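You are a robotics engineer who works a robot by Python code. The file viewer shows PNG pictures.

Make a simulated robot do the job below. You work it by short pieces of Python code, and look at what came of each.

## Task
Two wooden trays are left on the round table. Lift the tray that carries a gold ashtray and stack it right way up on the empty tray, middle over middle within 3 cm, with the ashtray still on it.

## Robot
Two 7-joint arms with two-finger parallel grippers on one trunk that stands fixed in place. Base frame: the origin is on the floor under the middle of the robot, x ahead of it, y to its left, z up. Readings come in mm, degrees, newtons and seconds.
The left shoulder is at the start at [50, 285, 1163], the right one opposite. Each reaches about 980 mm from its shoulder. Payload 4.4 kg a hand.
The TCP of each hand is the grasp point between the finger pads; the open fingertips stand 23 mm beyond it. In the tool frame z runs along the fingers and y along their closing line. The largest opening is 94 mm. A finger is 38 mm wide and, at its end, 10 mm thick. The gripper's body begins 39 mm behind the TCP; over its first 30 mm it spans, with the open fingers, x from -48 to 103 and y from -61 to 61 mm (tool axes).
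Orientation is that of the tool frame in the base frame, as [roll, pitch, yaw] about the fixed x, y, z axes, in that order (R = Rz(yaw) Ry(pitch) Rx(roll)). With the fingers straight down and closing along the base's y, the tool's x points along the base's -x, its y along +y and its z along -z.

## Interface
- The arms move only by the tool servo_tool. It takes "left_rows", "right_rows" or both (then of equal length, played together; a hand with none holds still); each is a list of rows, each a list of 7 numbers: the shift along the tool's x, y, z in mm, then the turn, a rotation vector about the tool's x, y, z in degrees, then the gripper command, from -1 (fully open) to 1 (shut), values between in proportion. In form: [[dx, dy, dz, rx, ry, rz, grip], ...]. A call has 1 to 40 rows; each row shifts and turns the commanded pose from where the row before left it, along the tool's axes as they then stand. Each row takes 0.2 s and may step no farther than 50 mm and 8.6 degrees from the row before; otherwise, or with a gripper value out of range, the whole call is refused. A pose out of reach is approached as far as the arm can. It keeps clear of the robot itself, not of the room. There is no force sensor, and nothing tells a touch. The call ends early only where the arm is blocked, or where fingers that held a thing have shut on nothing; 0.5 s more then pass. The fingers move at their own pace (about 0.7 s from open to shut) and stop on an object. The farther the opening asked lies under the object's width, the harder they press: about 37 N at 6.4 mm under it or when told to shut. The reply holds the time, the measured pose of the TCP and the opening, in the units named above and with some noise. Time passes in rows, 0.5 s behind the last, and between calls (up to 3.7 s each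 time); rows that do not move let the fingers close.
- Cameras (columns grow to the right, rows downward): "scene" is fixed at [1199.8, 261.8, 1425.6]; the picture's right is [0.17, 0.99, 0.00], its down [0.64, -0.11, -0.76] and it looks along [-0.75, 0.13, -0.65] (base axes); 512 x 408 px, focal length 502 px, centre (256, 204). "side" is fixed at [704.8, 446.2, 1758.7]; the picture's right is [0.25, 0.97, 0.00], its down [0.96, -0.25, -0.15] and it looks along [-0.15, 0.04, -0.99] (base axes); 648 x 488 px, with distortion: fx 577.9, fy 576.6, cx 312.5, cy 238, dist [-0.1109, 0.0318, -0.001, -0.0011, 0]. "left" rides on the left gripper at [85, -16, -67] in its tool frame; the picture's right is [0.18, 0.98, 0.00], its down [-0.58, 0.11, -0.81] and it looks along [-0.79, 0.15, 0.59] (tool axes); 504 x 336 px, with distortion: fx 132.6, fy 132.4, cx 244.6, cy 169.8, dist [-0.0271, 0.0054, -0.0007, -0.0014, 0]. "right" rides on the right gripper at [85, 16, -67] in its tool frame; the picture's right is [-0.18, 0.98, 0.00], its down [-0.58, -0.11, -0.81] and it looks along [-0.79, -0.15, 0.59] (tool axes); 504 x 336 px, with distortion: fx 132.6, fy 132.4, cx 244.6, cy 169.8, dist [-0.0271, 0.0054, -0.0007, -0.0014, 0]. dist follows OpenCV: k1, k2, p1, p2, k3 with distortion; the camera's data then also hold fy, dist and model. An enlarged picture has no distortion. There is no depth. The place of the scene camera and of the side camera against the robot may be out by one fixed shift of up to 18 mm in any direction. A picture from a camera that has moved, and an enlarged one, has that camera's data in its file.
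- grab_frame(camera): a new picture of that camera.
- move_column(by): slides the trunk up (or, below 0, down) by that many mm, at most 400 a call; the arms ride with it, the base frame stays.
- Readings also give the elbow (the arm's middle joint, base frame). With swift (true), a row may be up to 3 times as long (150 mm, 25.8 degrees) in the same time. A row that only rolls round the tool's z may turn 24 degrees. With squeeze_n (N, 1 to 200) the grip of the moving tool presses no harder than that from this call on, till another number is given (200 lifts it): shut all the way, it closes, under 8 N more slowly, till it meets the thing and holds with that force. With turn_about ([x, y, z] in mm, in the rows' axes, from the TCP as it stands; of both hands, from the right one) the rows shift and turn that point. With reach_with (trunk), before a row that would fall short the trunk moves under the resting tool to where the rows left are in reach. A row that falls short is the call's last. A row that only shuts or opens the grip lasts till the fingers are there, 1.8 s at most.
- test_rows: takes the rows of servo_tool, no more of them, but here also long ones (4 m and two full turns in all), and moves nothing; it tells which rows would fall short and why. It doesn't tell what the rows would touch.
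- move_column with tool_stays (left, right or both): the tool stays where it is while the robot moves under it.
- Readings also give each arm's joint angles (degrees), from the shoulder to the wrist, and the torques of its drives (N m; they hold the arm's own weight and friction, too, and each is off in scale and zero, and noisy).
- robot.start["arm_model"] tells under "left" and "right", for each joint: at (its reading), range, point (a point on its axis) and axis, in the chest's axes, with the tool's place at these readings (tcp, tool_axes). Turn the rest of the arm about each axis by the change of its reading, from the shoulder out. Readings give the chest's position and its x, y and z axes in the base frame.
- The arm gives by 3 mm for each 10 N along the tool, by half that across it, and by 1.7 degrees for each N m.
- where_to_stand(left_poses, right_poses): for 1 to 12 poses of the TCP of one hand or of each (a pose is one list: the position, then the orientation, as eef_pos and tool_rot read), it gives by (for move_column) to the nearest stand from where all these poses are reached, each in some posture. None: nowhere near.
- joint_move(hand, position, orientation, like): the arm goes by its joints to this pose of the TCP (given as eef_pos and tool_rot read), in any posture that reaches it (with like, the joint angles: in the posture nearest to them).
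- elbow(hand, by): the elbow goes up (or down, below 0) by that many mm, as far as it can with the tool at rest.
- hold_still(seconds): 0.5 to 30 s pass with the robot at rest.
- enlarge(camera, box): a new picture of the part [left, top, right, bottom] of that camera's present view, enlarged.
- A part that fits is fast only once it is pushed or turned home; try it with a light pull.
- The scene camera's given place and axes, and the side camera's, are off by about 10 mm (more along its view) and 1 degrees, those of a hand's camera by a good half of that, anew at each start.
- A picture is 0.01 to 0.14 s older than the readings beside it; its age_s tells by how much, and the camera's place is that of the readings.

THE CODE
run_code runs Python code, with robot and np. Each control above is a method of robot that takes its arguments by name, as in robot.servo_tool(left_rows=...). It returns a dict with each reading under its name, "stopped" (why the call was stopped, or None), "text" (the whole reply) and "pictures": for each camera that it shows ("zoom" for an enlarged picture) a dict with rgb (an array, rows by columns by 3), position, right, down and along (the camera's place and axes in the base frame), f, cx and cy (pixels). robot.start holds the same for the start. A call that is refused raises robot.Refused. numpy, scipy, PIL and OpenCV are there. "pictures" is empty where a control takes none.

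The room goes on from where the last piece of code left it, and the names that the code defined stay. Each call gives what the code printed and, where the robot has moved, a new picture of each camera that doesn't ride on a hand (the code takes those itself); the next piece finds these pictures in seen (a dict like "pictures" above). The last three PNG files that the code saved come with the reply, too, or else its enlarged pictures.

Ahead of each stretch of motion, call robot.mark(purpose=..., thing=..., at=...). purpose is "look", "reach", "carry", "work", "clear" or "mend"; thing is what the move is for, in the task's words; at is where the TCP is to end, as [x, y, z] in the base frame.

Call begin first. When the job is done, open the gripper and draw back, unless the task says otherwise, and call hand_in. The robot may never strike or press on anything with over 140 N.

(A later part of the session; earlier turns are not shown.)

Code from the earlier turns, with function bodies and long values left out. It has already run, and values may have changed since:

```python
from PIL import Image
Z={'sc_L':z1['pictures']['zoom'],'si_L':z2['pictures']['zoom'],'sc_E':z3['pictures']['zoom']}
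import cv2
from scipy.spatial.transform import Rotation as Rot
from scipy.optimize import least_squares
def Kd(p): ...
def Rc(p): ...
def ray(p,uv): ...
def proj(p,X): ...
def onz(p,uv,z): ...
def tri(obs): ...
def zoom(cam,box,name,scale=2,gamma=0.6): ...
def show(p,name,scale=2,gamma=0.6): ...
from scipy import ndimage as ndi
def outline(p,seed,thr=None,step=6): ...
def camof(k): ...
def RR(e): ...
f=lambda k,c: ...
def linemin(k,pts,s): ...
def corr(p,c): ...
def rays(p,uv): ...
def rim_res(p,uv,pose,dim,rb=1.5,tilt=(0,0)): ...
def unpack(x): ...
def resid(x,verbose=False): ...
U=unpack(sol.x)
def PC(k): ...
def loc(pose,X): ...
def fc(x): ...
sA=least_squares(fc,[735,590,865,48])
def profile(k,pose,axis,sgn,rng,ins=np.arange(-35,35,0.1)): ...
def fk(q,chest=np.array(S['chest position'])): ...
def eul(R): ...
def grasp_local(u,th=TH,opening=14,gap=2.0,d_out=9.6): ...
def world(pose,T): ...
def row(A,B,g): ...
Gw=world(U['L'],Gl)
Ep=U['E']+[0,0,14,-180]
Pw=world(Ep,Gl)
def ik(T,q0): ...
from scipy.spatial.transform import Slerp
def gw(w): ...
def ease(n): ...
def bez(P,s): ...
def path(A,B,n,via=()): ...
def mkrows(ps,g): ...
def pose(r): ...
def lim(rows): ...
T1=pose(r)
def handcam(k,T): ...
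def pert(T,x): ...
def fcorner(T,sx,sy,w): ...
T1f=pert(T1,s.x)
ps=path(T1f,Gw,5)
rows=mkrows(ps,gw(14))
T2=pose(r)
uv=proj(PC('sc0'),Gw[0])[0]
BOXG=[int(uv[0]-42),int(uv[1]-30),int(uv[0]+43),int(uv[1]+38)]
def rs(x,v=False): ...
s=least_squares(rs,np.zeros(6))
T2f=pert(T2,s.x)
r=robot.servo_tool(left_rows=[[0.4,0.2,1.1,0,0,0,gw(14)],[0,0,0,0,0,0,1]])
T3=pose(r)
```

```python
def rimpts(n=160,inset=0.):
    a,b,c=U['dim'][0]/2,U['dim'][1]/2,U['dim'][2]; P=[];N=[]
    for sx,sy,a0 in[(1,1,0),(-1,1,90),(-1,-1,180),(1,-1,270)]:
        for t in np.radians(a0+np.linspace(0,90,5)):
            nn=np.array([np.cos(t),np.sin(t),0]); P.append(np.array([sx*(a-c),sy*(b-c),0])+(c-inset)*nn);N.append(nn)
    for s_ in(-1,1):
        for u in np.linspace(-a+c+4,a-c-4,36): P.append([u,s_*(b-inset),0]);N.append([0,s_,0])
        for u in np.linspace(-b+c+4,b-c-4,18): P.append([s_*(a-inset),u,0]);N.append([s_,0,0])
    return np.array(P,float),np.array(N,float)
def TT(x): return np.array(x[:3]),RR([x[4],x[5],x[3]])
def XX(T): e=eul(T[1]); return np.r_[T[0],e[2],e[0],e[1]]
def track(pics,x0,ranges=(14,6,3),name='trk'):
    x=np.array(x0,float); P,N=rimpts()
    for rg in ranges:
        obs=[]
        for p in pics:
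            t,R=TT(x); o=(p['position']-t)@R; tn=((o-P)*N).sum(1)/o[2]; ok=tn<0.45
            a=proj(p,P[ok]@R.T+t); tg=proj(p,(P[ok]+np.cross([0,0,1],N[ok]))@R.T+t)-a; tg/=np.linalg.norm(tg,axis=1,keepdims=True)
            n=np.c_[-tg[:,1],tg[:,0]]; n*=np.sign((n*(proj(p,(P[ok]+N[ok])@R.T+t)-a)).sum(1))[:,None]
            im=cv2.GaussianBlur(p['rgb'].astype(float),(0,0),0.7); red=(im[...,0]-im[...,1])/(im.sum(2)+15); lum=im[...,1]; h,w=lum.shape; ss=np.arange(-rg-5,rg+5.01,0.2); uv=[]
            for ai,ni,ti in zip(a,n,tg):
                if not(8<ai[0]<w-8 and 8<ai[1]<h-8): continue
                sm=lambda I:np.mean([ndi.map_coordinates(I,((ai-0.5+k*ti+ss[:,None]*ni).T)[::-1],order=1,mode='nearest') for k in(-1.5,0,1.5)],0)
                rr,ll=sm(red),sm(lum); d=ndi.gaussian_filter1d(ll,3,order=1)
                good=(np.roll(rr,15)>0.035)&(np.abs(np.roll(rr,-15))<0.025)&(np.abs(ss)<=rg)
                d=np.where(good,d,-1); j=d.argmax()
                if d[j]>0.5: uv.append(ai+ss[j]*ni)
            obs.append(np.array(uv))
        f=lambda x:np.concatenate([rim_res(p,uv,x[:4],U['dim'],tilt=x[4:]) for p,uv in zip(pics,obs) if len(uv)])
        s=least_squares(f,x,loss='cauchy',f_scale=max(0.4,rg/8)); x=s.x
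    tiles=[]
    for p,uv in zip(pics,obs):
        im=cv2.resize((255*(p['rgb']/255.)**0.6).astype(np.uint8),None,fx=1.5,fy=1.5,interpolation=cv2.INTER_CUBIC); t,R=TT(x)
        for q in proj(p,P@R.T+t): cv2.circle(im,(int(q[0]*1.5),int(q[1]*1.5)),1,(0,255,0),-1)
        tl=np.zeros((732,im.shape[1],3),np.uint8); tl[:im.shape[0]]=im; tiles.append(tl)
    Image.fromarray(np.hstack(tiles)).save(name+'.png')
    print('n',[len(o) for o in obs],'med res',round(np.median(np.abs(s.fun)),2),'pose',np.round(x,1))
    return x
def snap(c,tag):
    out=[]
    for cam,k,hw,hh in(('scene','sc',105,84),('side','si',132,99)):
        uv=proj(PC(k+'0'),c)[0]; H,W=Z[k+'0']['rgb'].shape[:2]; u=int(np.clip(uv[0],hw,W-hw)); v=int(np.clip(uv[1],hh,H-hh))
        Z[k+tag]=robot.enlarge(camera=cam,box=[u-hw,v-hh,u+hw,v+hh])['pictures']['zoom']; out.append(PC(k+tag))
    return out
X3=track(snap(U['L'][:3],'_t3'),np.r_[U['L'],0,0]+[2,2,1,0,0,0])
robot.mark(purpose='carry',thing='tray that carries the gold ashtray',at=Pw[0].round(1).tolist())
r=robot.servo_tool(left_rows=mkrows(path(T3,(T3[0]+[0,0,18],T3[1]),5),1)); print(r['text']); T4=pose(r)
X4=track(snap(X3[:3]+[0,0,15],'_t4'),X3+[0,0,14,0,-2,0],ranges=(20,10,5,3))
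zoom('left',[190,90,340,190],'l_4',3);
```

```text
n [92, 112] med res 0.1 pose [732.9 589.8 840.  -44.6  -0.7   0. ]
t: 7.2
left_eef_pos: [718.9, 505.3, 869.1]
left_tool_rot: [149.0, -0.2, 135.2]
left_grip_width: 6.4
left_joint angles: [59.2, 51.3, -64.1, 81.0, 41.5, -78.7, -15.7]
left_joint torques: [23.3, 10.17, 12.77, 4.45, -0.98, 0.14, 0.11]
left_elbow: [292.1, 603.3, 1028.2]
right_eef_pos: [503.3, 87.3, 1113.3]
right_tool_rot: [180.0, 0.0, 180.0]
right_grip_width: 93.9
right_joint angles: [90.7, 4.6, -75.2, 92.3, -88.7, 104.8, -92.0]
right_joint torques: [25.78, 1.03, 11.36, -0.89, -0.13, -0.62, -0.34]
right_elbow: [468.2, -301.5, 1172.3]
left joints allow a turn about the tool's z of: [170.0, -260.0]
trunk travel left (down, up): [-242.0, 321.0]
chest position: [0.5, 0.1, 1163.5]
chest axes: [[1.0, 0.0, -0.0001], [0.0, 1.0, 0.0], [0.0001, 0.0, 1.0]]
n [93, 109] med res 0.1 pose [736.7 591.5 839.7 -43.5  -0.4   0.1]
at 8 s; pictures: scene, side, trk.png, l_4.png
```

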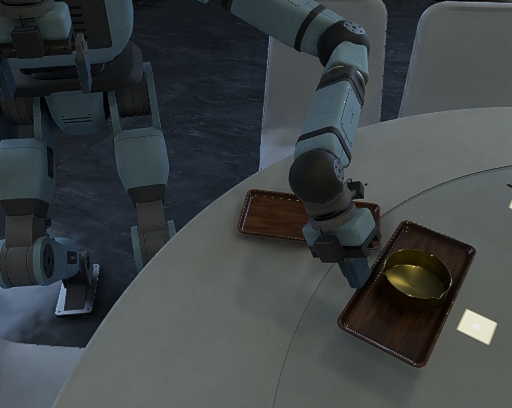

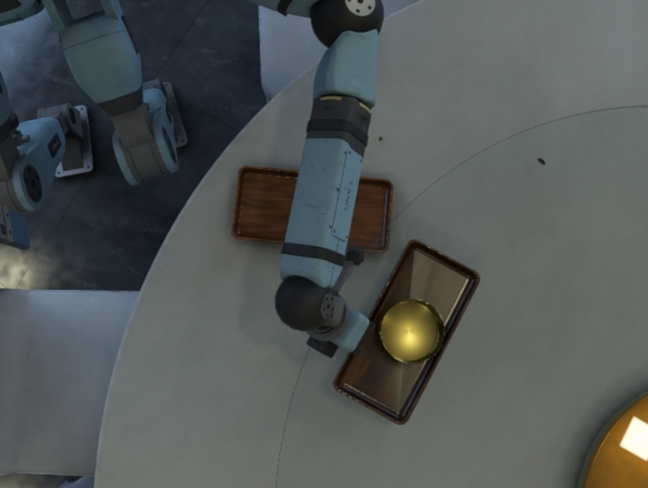

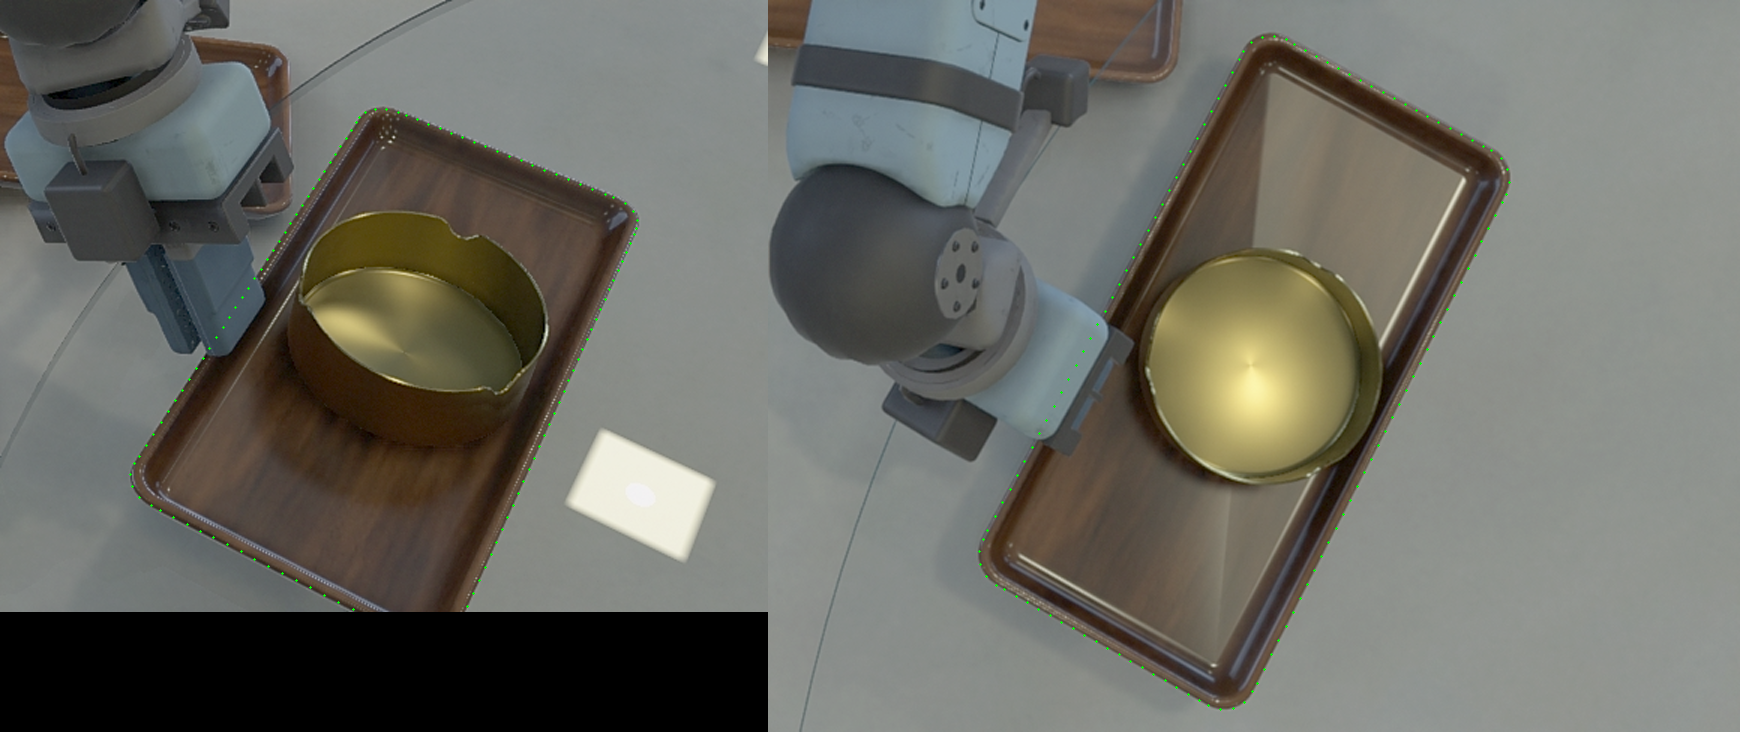

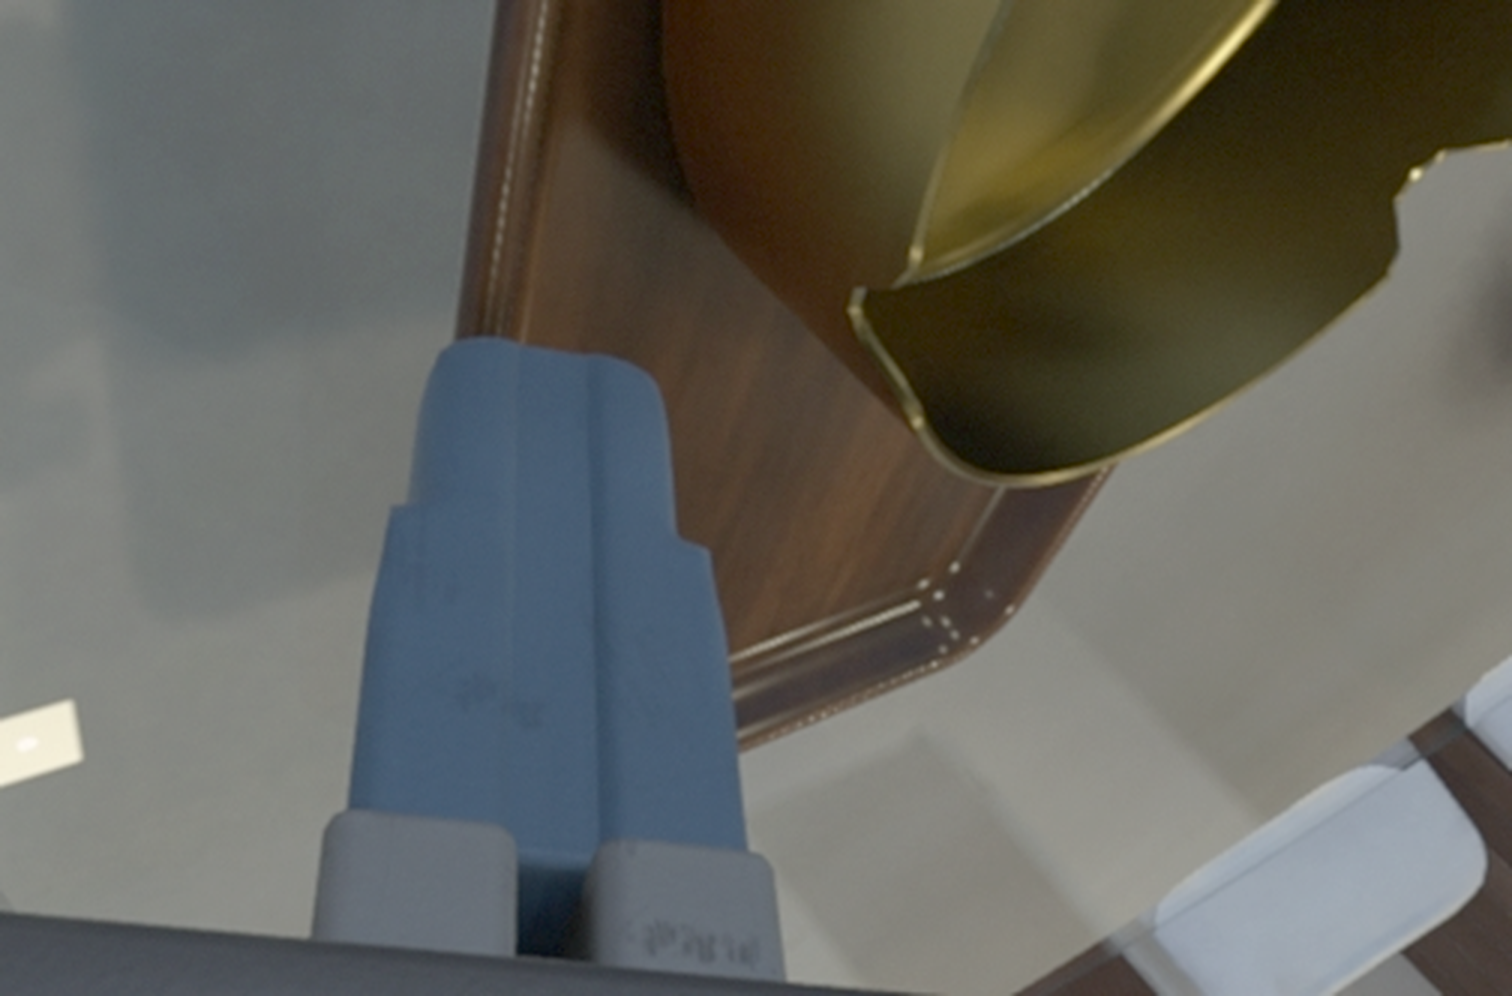

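```python
R4=r; print(r['stopped'],[ (k,Z[k]['age_s']) for k in('sc_3','l_3','sc_t3','si_t3','sc_t4','si_t4','l_4')])
X5=track(snap(X4[:3],'_t5'),X4)
e=robot.enlarge(camera='scene',box=BOXG); print(e['text'],e.get('taken'))
tl=[]
for k,T in(('sc_t3',T3),('sc_t4',T4),('sc_t5',T4)):
    u,v=proj(PC(k),T[0])[0].astype(int); tl.append(cv2.resize((255*(Z[k]['rgb'][v-60:v+70,u-50:u+60]/255.)**0.55).astype(np.uint8),None,fx=5,fy=5,interpolation=cv2.INTER_CUBIC))
Image.fromarray(np.hstack(tl)).save('cmp.png')
zoom('side',[357,288,465,369],'si_A2',2.4)
def jt(q,X,F):
    J=[]
    t0,R0,_=fk(np.array(q,float)); l=R0.T@(X-t0)
    for i in range(7):
        qq=np.array(q,float);qq[i]+=0.01;t,R,_=fk(qq);J.append((t+R@l-X)/np.radians(0.01)/1000)
    return np.array(J)@F
print('per 1 N at tray centre',np.round(jt(R4['left_joint angles'],X4[:3],[0,0,1]),3).tolist())
print('per 1 N at wall',np.round(jt(R4['left_joint angles'],T4[0]+T4[1][:,2]*18,[0,0,1]),3).tolist())
```

```text
None [('sc_3', 0.017), ('l_3', 0.027), ('sc_t3', 0.017), ('si_t3', 0.041), ('sc_t4', 0.014), ('si_t4', 0.018), ('l_4', 0.036)]
n [97, 111] med res 0.11 pose [736.6 591.6 839.6 -43.5  -0.4   0.1]
6.00 times; it has an f, cx and cy of its own None
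per 1 N at tray centre [0.686, 0.157, 0.371, 0.123, -0.164, 0.002, -0.025]
per 1 N at wall [0.675, 0.116, 0.405, 0.133, -0.088, 0.024, -0.0]
at 8 s; pictures: trk.png, cmp.png, si_A2.png
```

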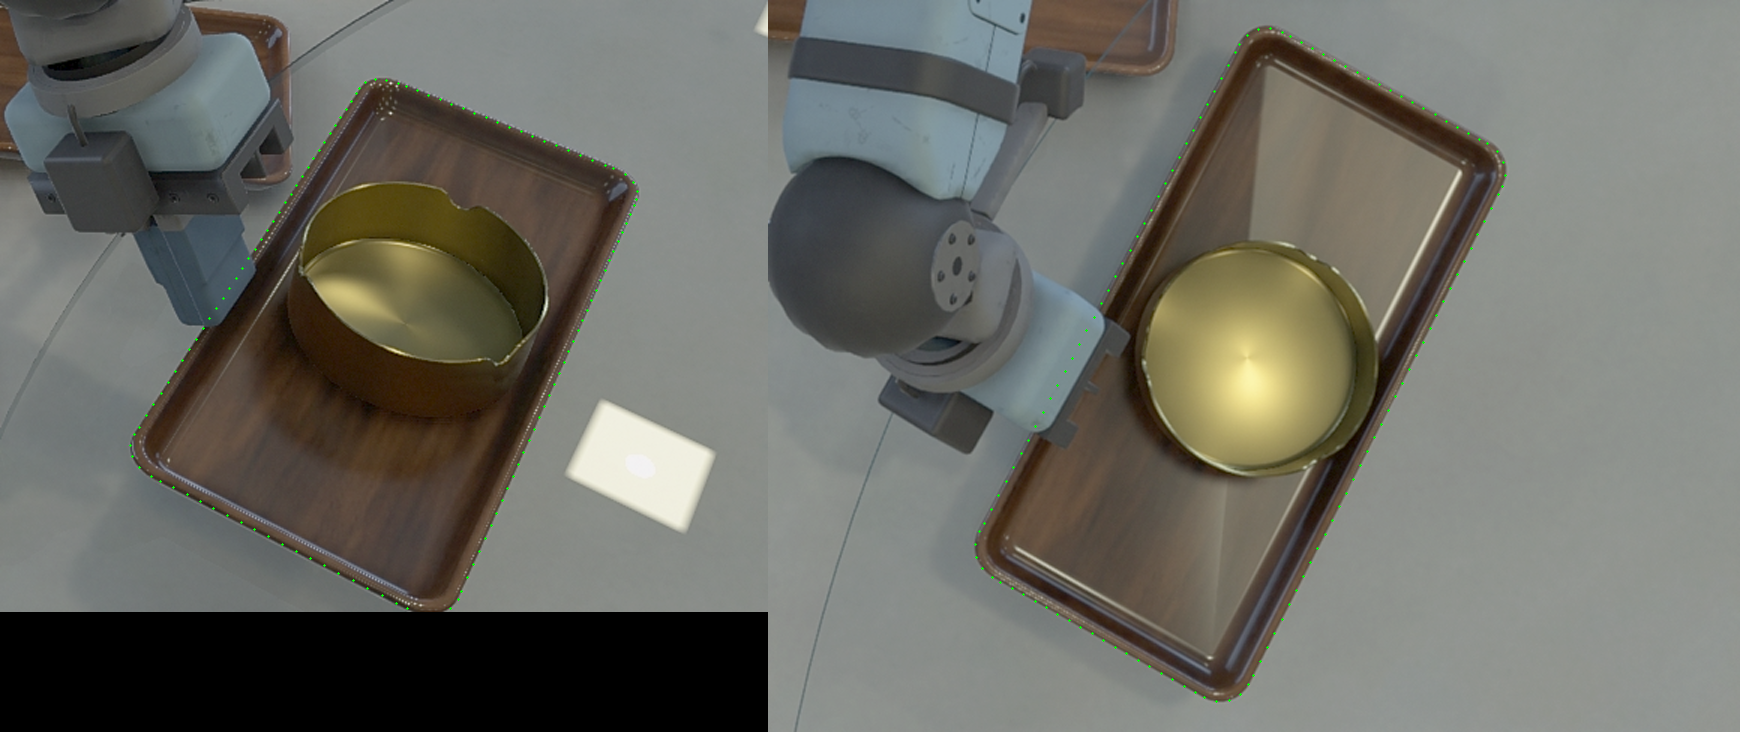

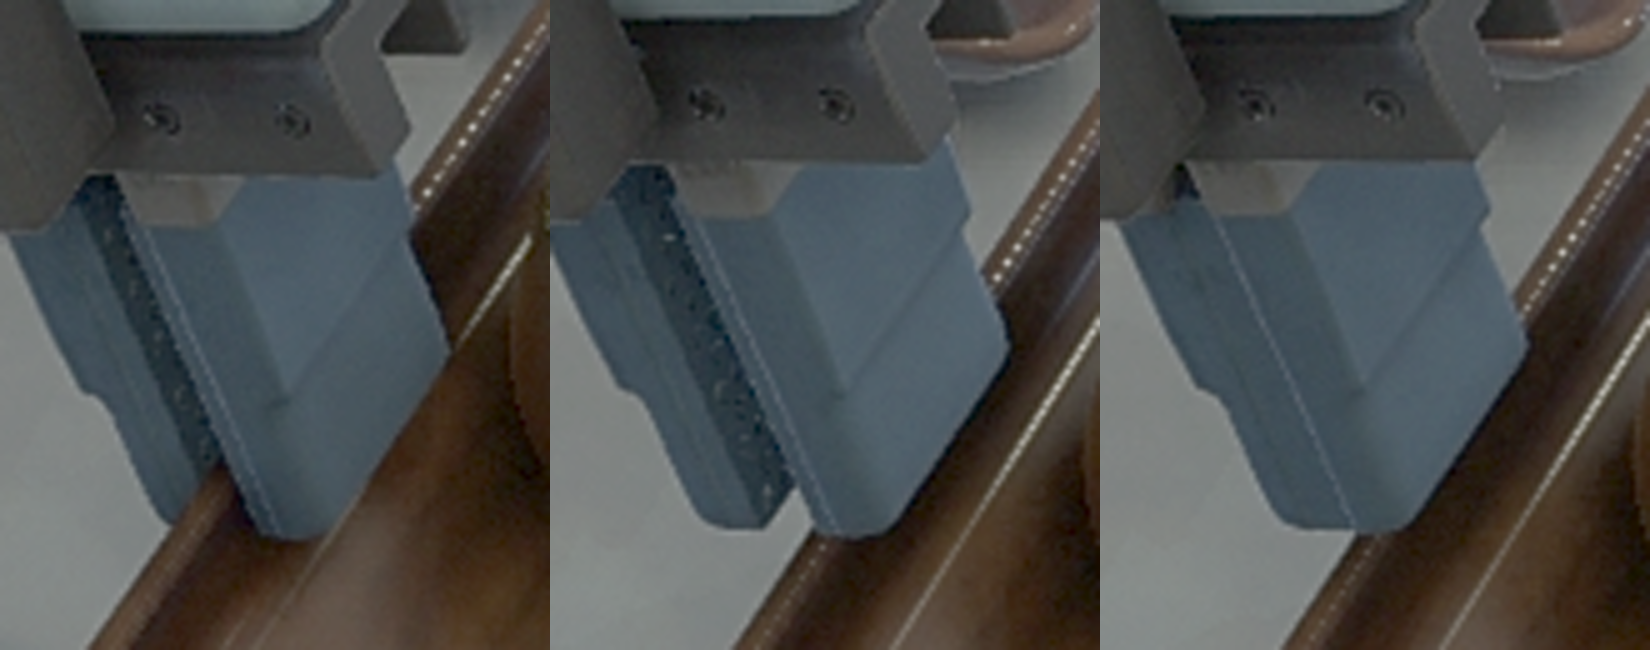

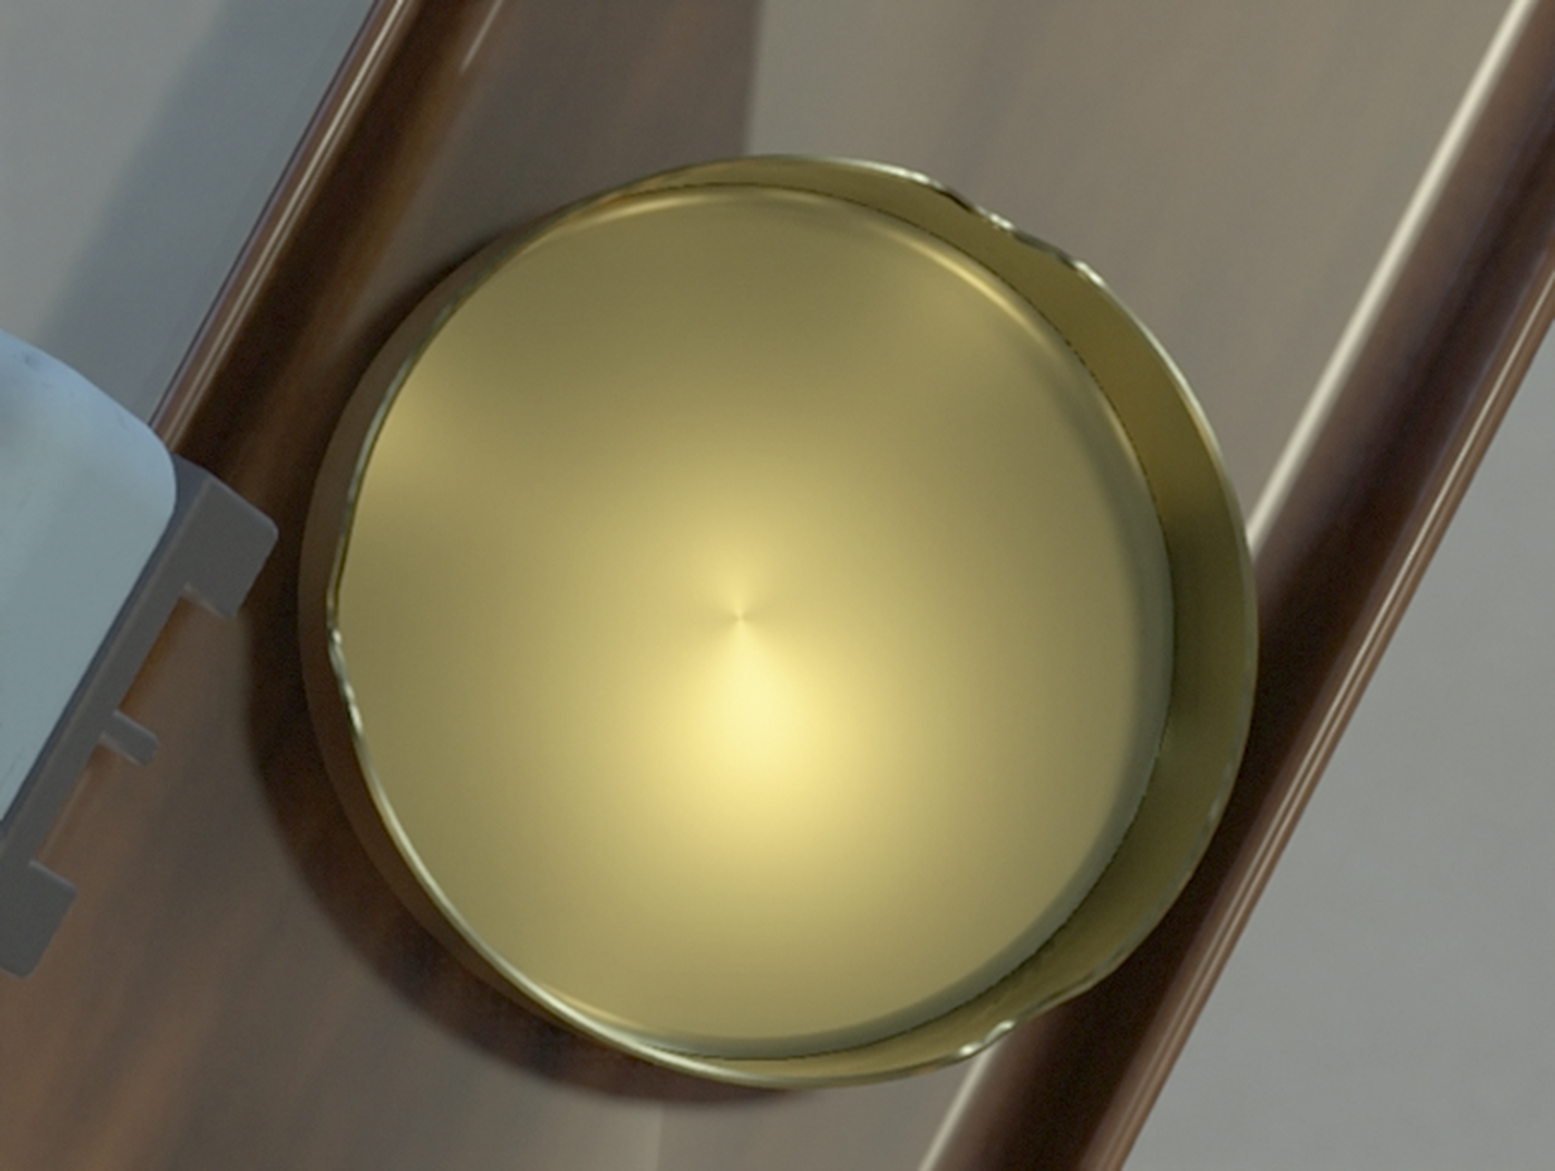

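```python
Lp=np.array([X5[0],X5[1],839.8,X5[3]])
Tc=(T2f[0]+T2f[1]@[0.4,0.2,1.1]+[0,0,18],T2f[1]); print(Tc[0],T4[0])
Ac=onz(PC('si_A2'),(739/2.4,616/2.4),830.9); print('ashtray in tray',loc(Lp,Ac))
def rs(x,v=False):
    T=pert(Tc,x); h=handcam('l_4',T)
    a=rim_res(h,np.array([(1115,466),(1070,540),(1020,610),(985,645),(930,675),(830,716),(745,753)])/3,Lp,U['dim'])
    b=[(np.linalg.norm(onz(h,np.array(q)/3,sA.x[2])[:2]-Ac[:2]-[0.2,0.2])-sA.x[3])*0.6 for q in[(940,460),(1030,488),(1150,450),(1270,375),(1360,300)]]
    d=rim_res(h,np.array([(497,10),(476,170),(455,335)])/3,Lp,U['dim'])-0.6
    if v: print(a,np.array(b),d)
    return np.r_[a/0.4,np.array(b)/0.4,d/0.4,x[:3]/1.0,x[3:]/0.2]
s=least_squares(rs,np.zeros(6)); rs(s.x,True); print(np.round(s.x,2).tolist()); Tc=pert(Tc,s.x)
Gl=grasp_local(46,opening=10,gap=2.0,d_out=10.3); Gw=world(Lp,Gl); print(np.array(row(Tc,Gw,0)))
```

```text
[718.8 504.3 871.2] [718.9 505.3 869.1]
ashtray in tray [-1.1  2.2 -8.9]
[-0.5  0.3  0.   0.1 -0.1 -0.2  0. ] [-0.3  0.2  0.6  0.3 -0.6] [-0.1 -0.1 -0.1]
[0.89, -1.01, 0.14, -0.1, -0.0, -0.06]
[ 0.4 -4.1 19.4  0.1  0.7 -1.1  0. ]
at 8 s; pictures: none, as the robot has not moved
```

```python
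robot.mark(purpose='mend',thing='tray that carries the gold ashtray',at=Gw[0].round(1).tolist())
sl=Slerp([0,1],Rot.from_matrix([Tc[1],Gw[1]]))
ps=[Tc]+[(Gw[0]+Gw[1]@[0,y,-z],sl(a).as_matrix()) for y,z,a in[(2.5,18.7,.4),(0.9,17.5,.8),(0,15.5,1),(0,12,1),(0,7,1),(0,2.5,1),(0,0,1)]]
r=robot.servo_tool(left_rows=mkrows(ps,gw(10)))
def br(r): print({k.replace('left_',''):r[k] for k in('t','stopped','left_eef_pos','left_tool_rot','left_grip_width','left_joint torques','left_elbow')})
br(r); T5=pose(r)
zoom('scene',BOXG,'sc_g2',3)
zoom('left',[190,90,340,190],'l_g2',3);
```

```text
{'t': 9.3, 'stopped': None, 'eef_pos': [723.6, 509.6, 851.5], 'tool_rot': [149.3, -0.1, 136.8], 'grip_width': 10.0, 'joint torques': [23.7, 10.85, 12.77, 4.87, -0.97, 0.15, 0.08], 'elbow': [294.9, 596.3, 1019.1]}
at 9 s; pictures: scene, side, sc_g2.png, l_g2.png
```

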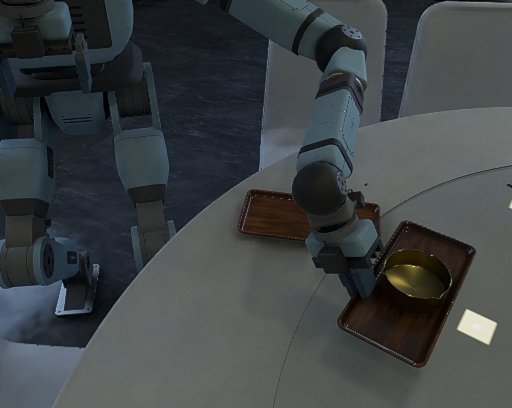

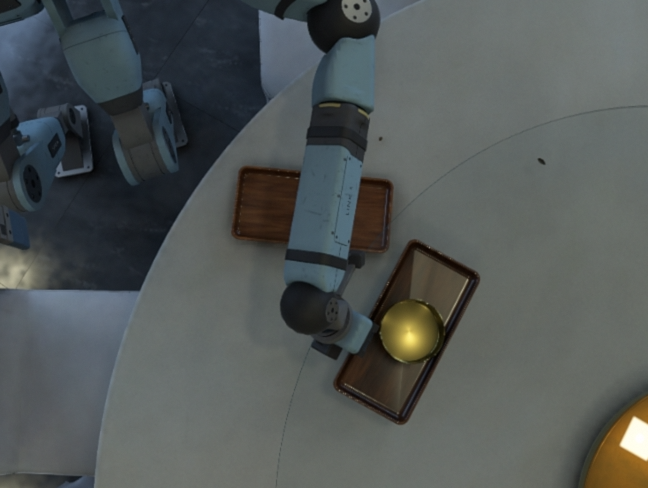

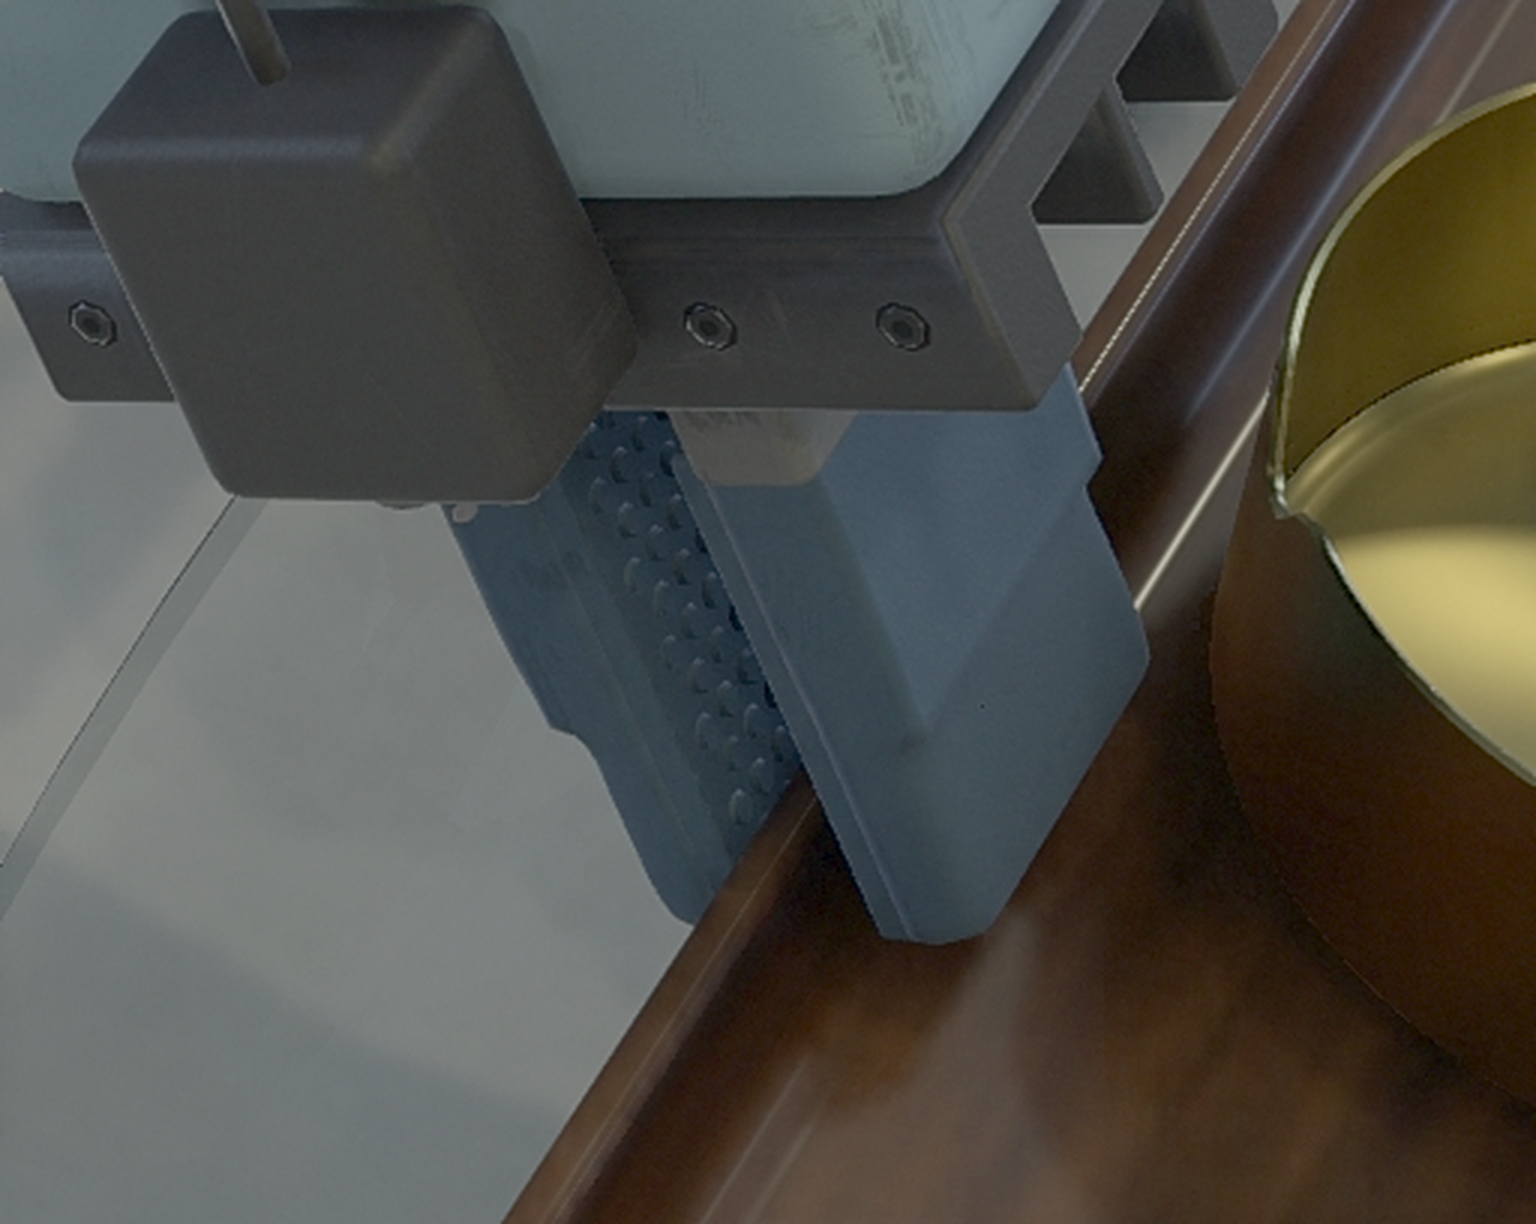

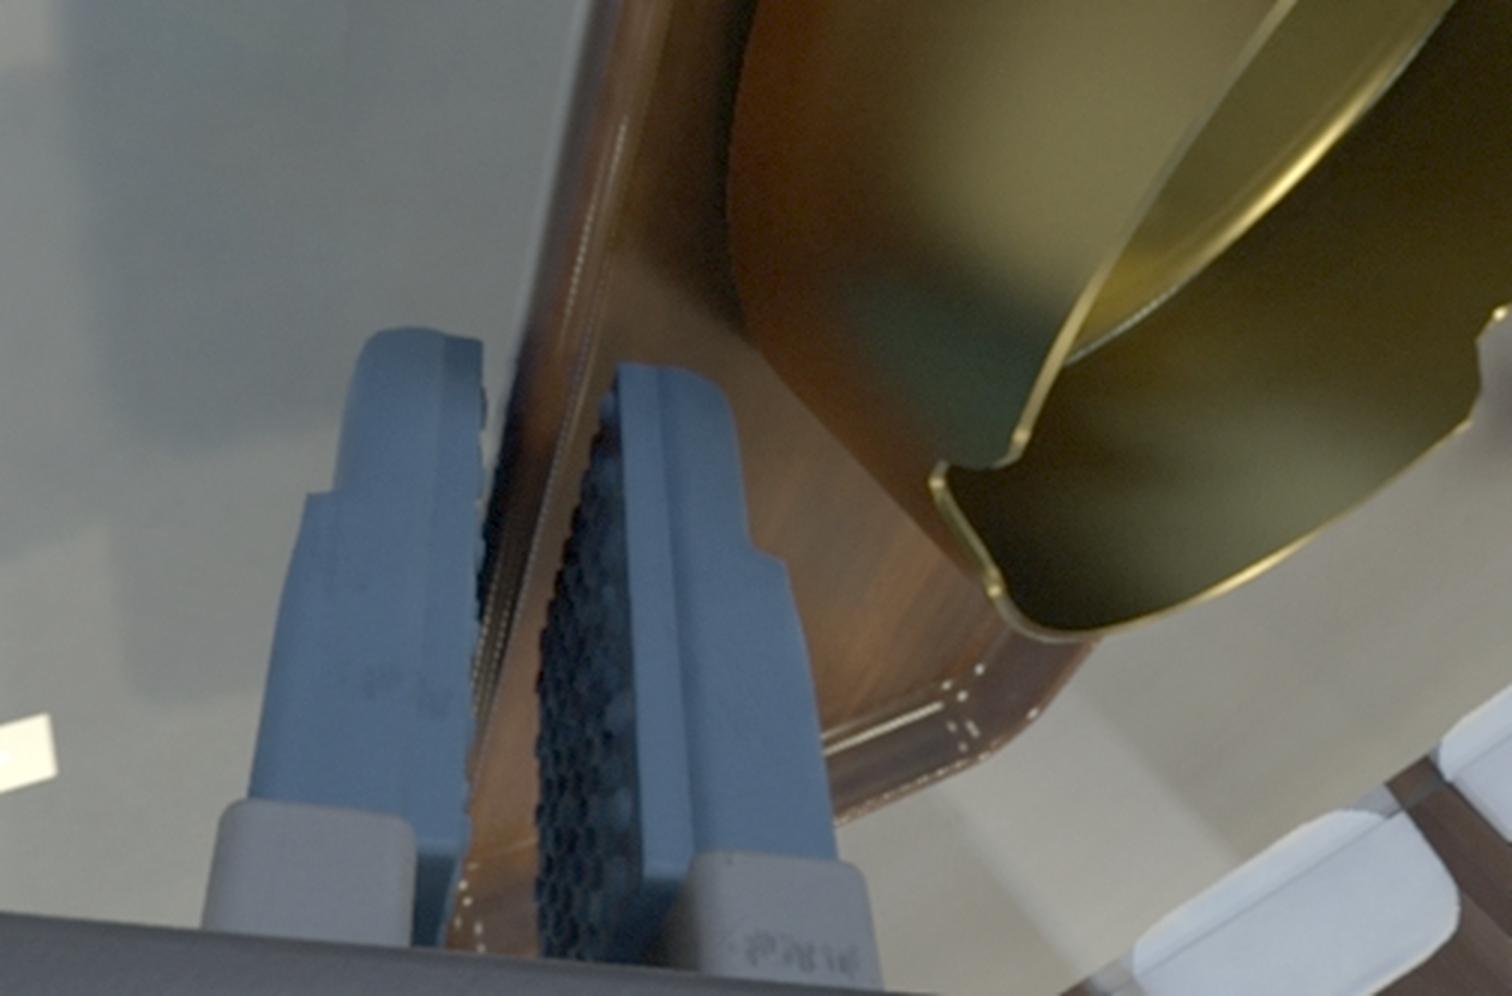

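```python
z0=[0,0,0,0,0,0,1]
r=robot.servo_tool(left_rows=[z0]*4); br(r)
for i in range(3):
    r=robot.servo_tool(left_rows=[z0]*2); br(r)
T6=pose(r)
zoom('left',[190,90,340,190],'l_6',3)
X6=track(snap(X5[:3],'_t6'),X5)
```

```text
{'t': 10.7, 'stopped': None, 'eef_pos': [723.6, 509.4, 851.2], 'tool_rot': [149.3, -0.1, 136.7], 'grip_width': 3.7, 'joint torques': [24.99, 11.1, 13.41, 4.35, -0.92, 0.06, 0.09], 'elbow': [294.9, 596.3, 1019.1]}
{'t': 11.2, 'stopped': None, 'eef_pos': [723.7, 509.5, 851.2], 'tool_rot': [149.3, -0.1, 136.7], 'grip_width': 3.7, 'joint torques': [24.62, 11.04, 13.31, 4.47, -1.01, 0.13, 0.15], 'elbow': [294.9, 596.3, 1019.1]}
{'t': 11.7, 'stopped': None, 'eef_pos': [723.7, 509.5, 851.2], 'tool_rot': [149.3, -0.1, 136.7], 'grip_width': 3.7, 'joint torques': [24.46, 11.44, 13.35, 4.61, -0.95, 0.11, 0.12], 'elbow': [294.9, 596.3, 1019.1]}
{'t': 12.2, 'stopped': None, 'eef_pos': [723.7, 509.5, 851.2], 'tool_rot': [149.2, -0.1, 136.7], 'grip_width': 3.7, 'joint torques': [24.46, 11.51, 13.28, 4.6, -0.91, 0.08, 0.13], 'elbow': [294.9, 596.3, 1019.1]}
n [93, 111] med res 0.1 pose [737.2 592.3 839.6 -43.3  -0.5   0.1]
at 12 s; pictures: scene, side, l_6.png, trk.png
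```

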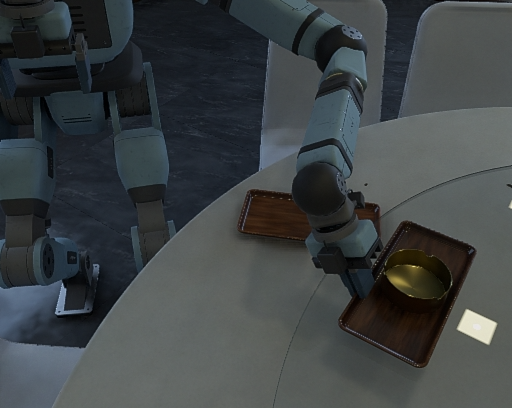

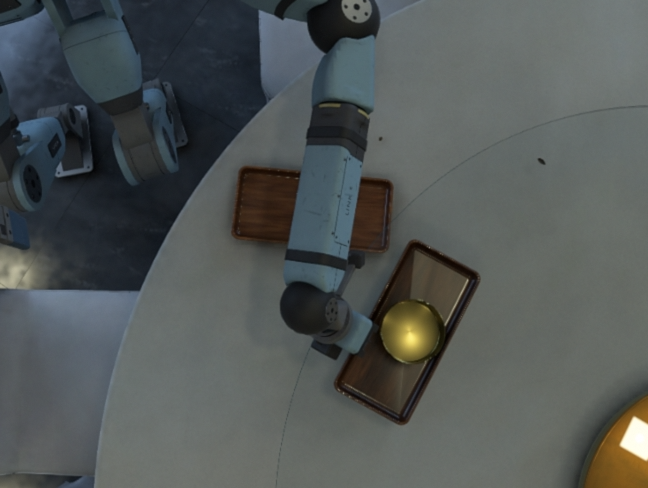

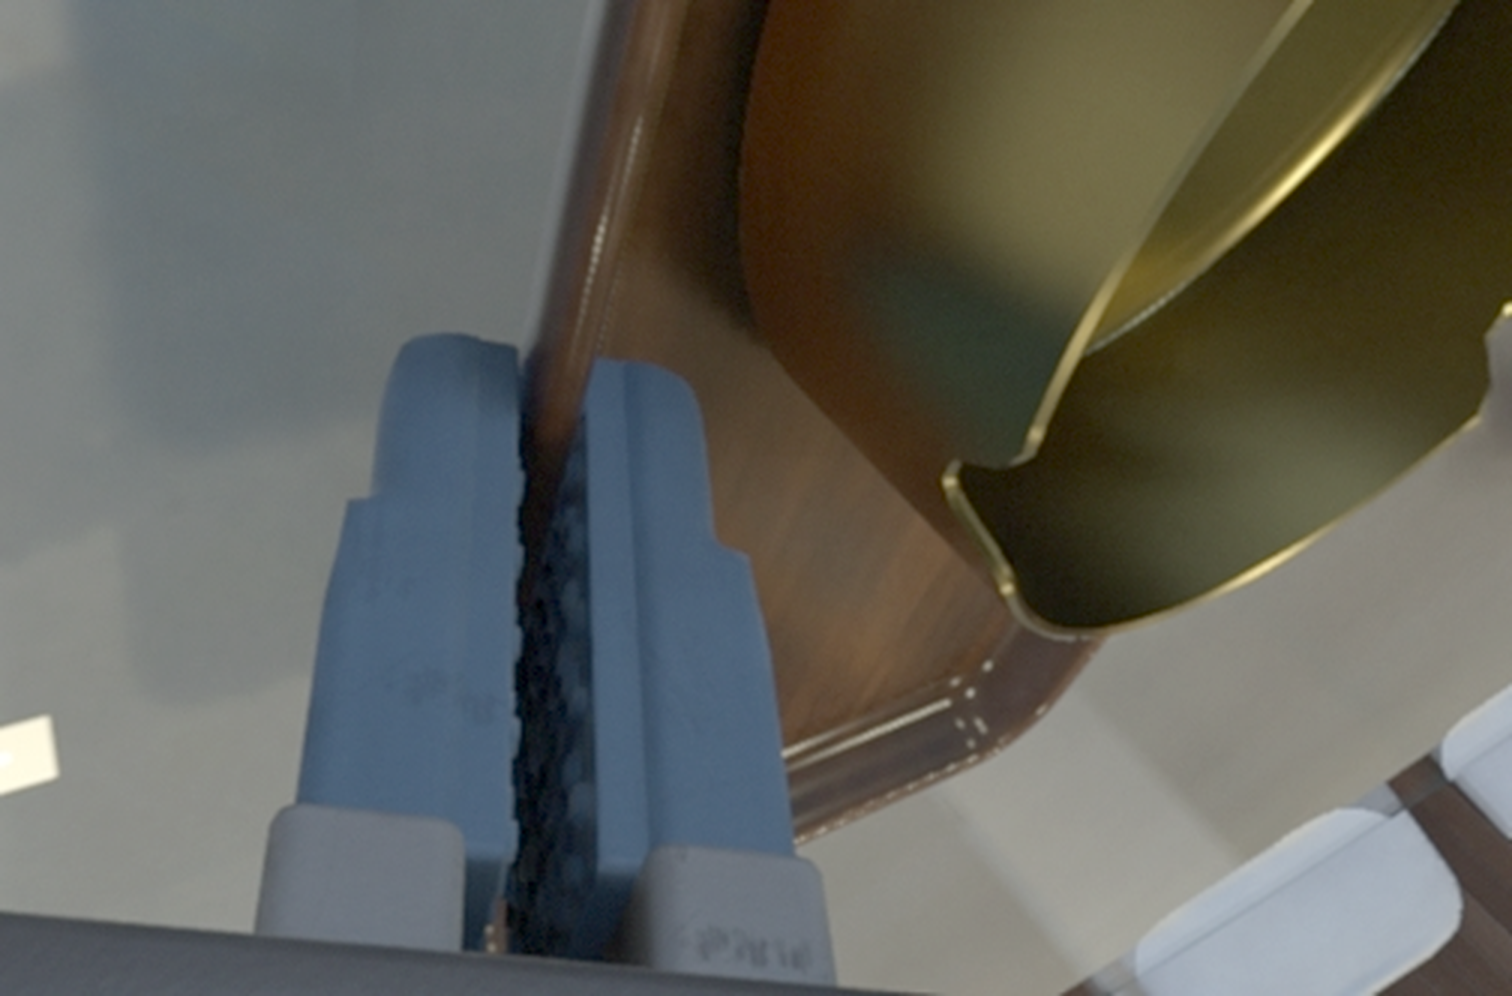

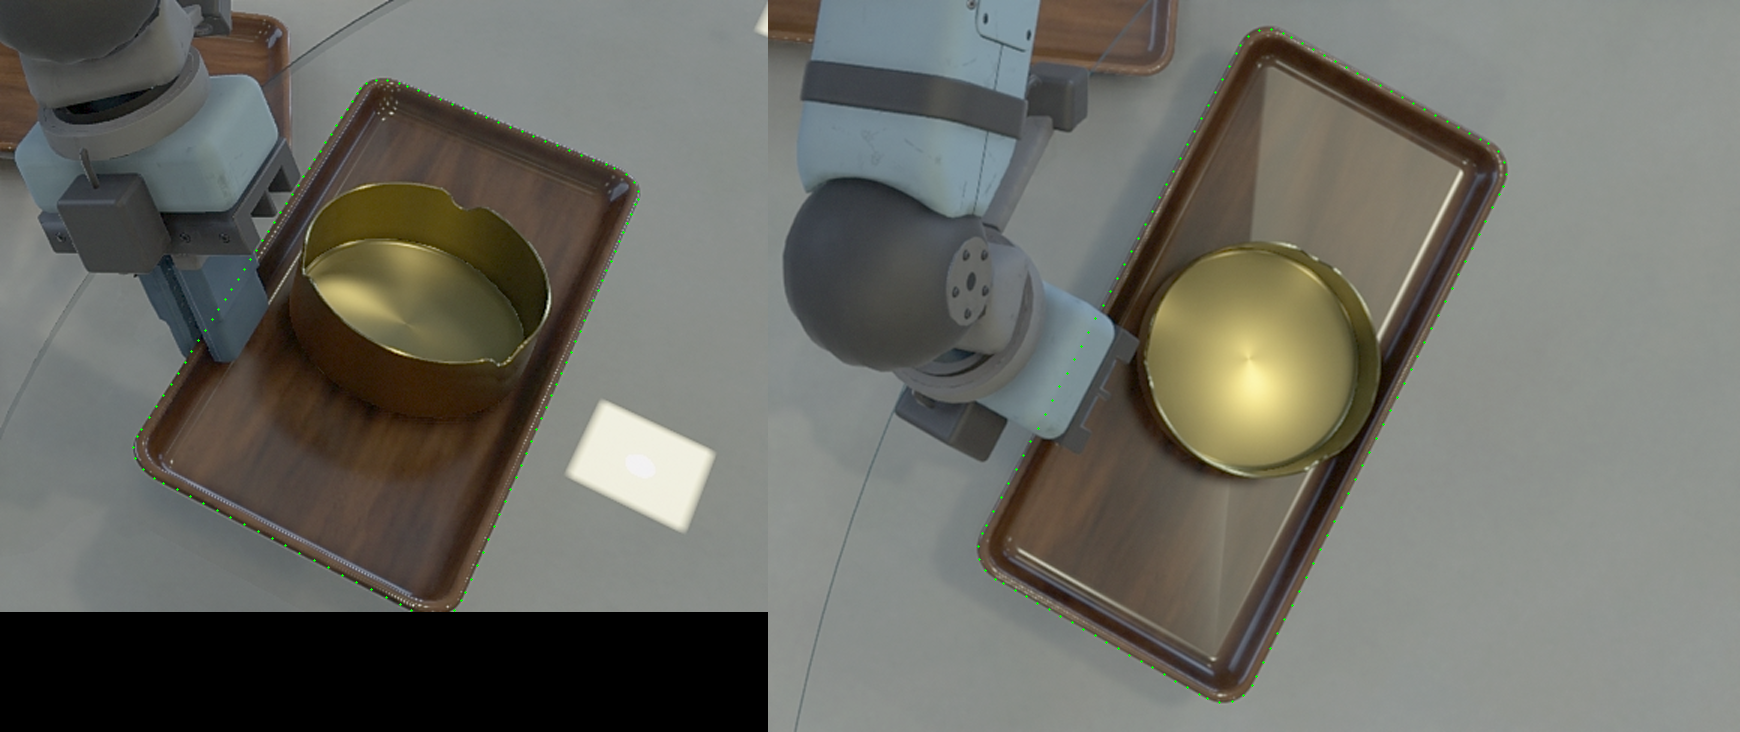

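```python
def inv(T): return -T[1].T@T[0],T[1].T
def mul(A,B): return A[0]+A[1]@B[0],A[1]@B[1]
def turn_at(T,pivot,rv,shift):
    R=Rot.from_rotvec(rv,degrees=True).as_matrix(); return pivot+R@(T[0]-pivot)+shift,R@T[1]
Pw=world(Ep,Gl)
robot.mark(purpose='carry',thing='tray that carries the gold ashtray',at=Pw[0].round(1).tolist())
B=turn_at(T6,T6[0]+18*T6[1][:,2],-1.5*T6[1][:,0],[0,0,8])
r=robot.servo_tool(left_rows=mkrows(path(T6,B,4),1)); br(r); T7=pose(r)
pics=snap(X6[:3],'_t7'); zoom('left',[190,90,340,190],'l_7',3)
X7=track(pics,X6+[0,0,6,0,-1,0])
```

```text
{'t': 13.6, 'stopped': None, 'eef_pos': [722.7, 509.8, 856.9], 'tool_rot': [147.8, 0.0, 136.7], 'grip_width': 3.7, 'joint torques': [26.26, 11.35, 14.21, 5.12, -1.63, 0.01, 0.04], 'elbow': [293.3, 599.5, 1022.8]}
n [95, 110] med res 0.13 pose [736.5 592.1 847.2 -43.2  -0.4  -0.2]
at 14 s; pictures: scene, side, l_7.png, trk.png
```

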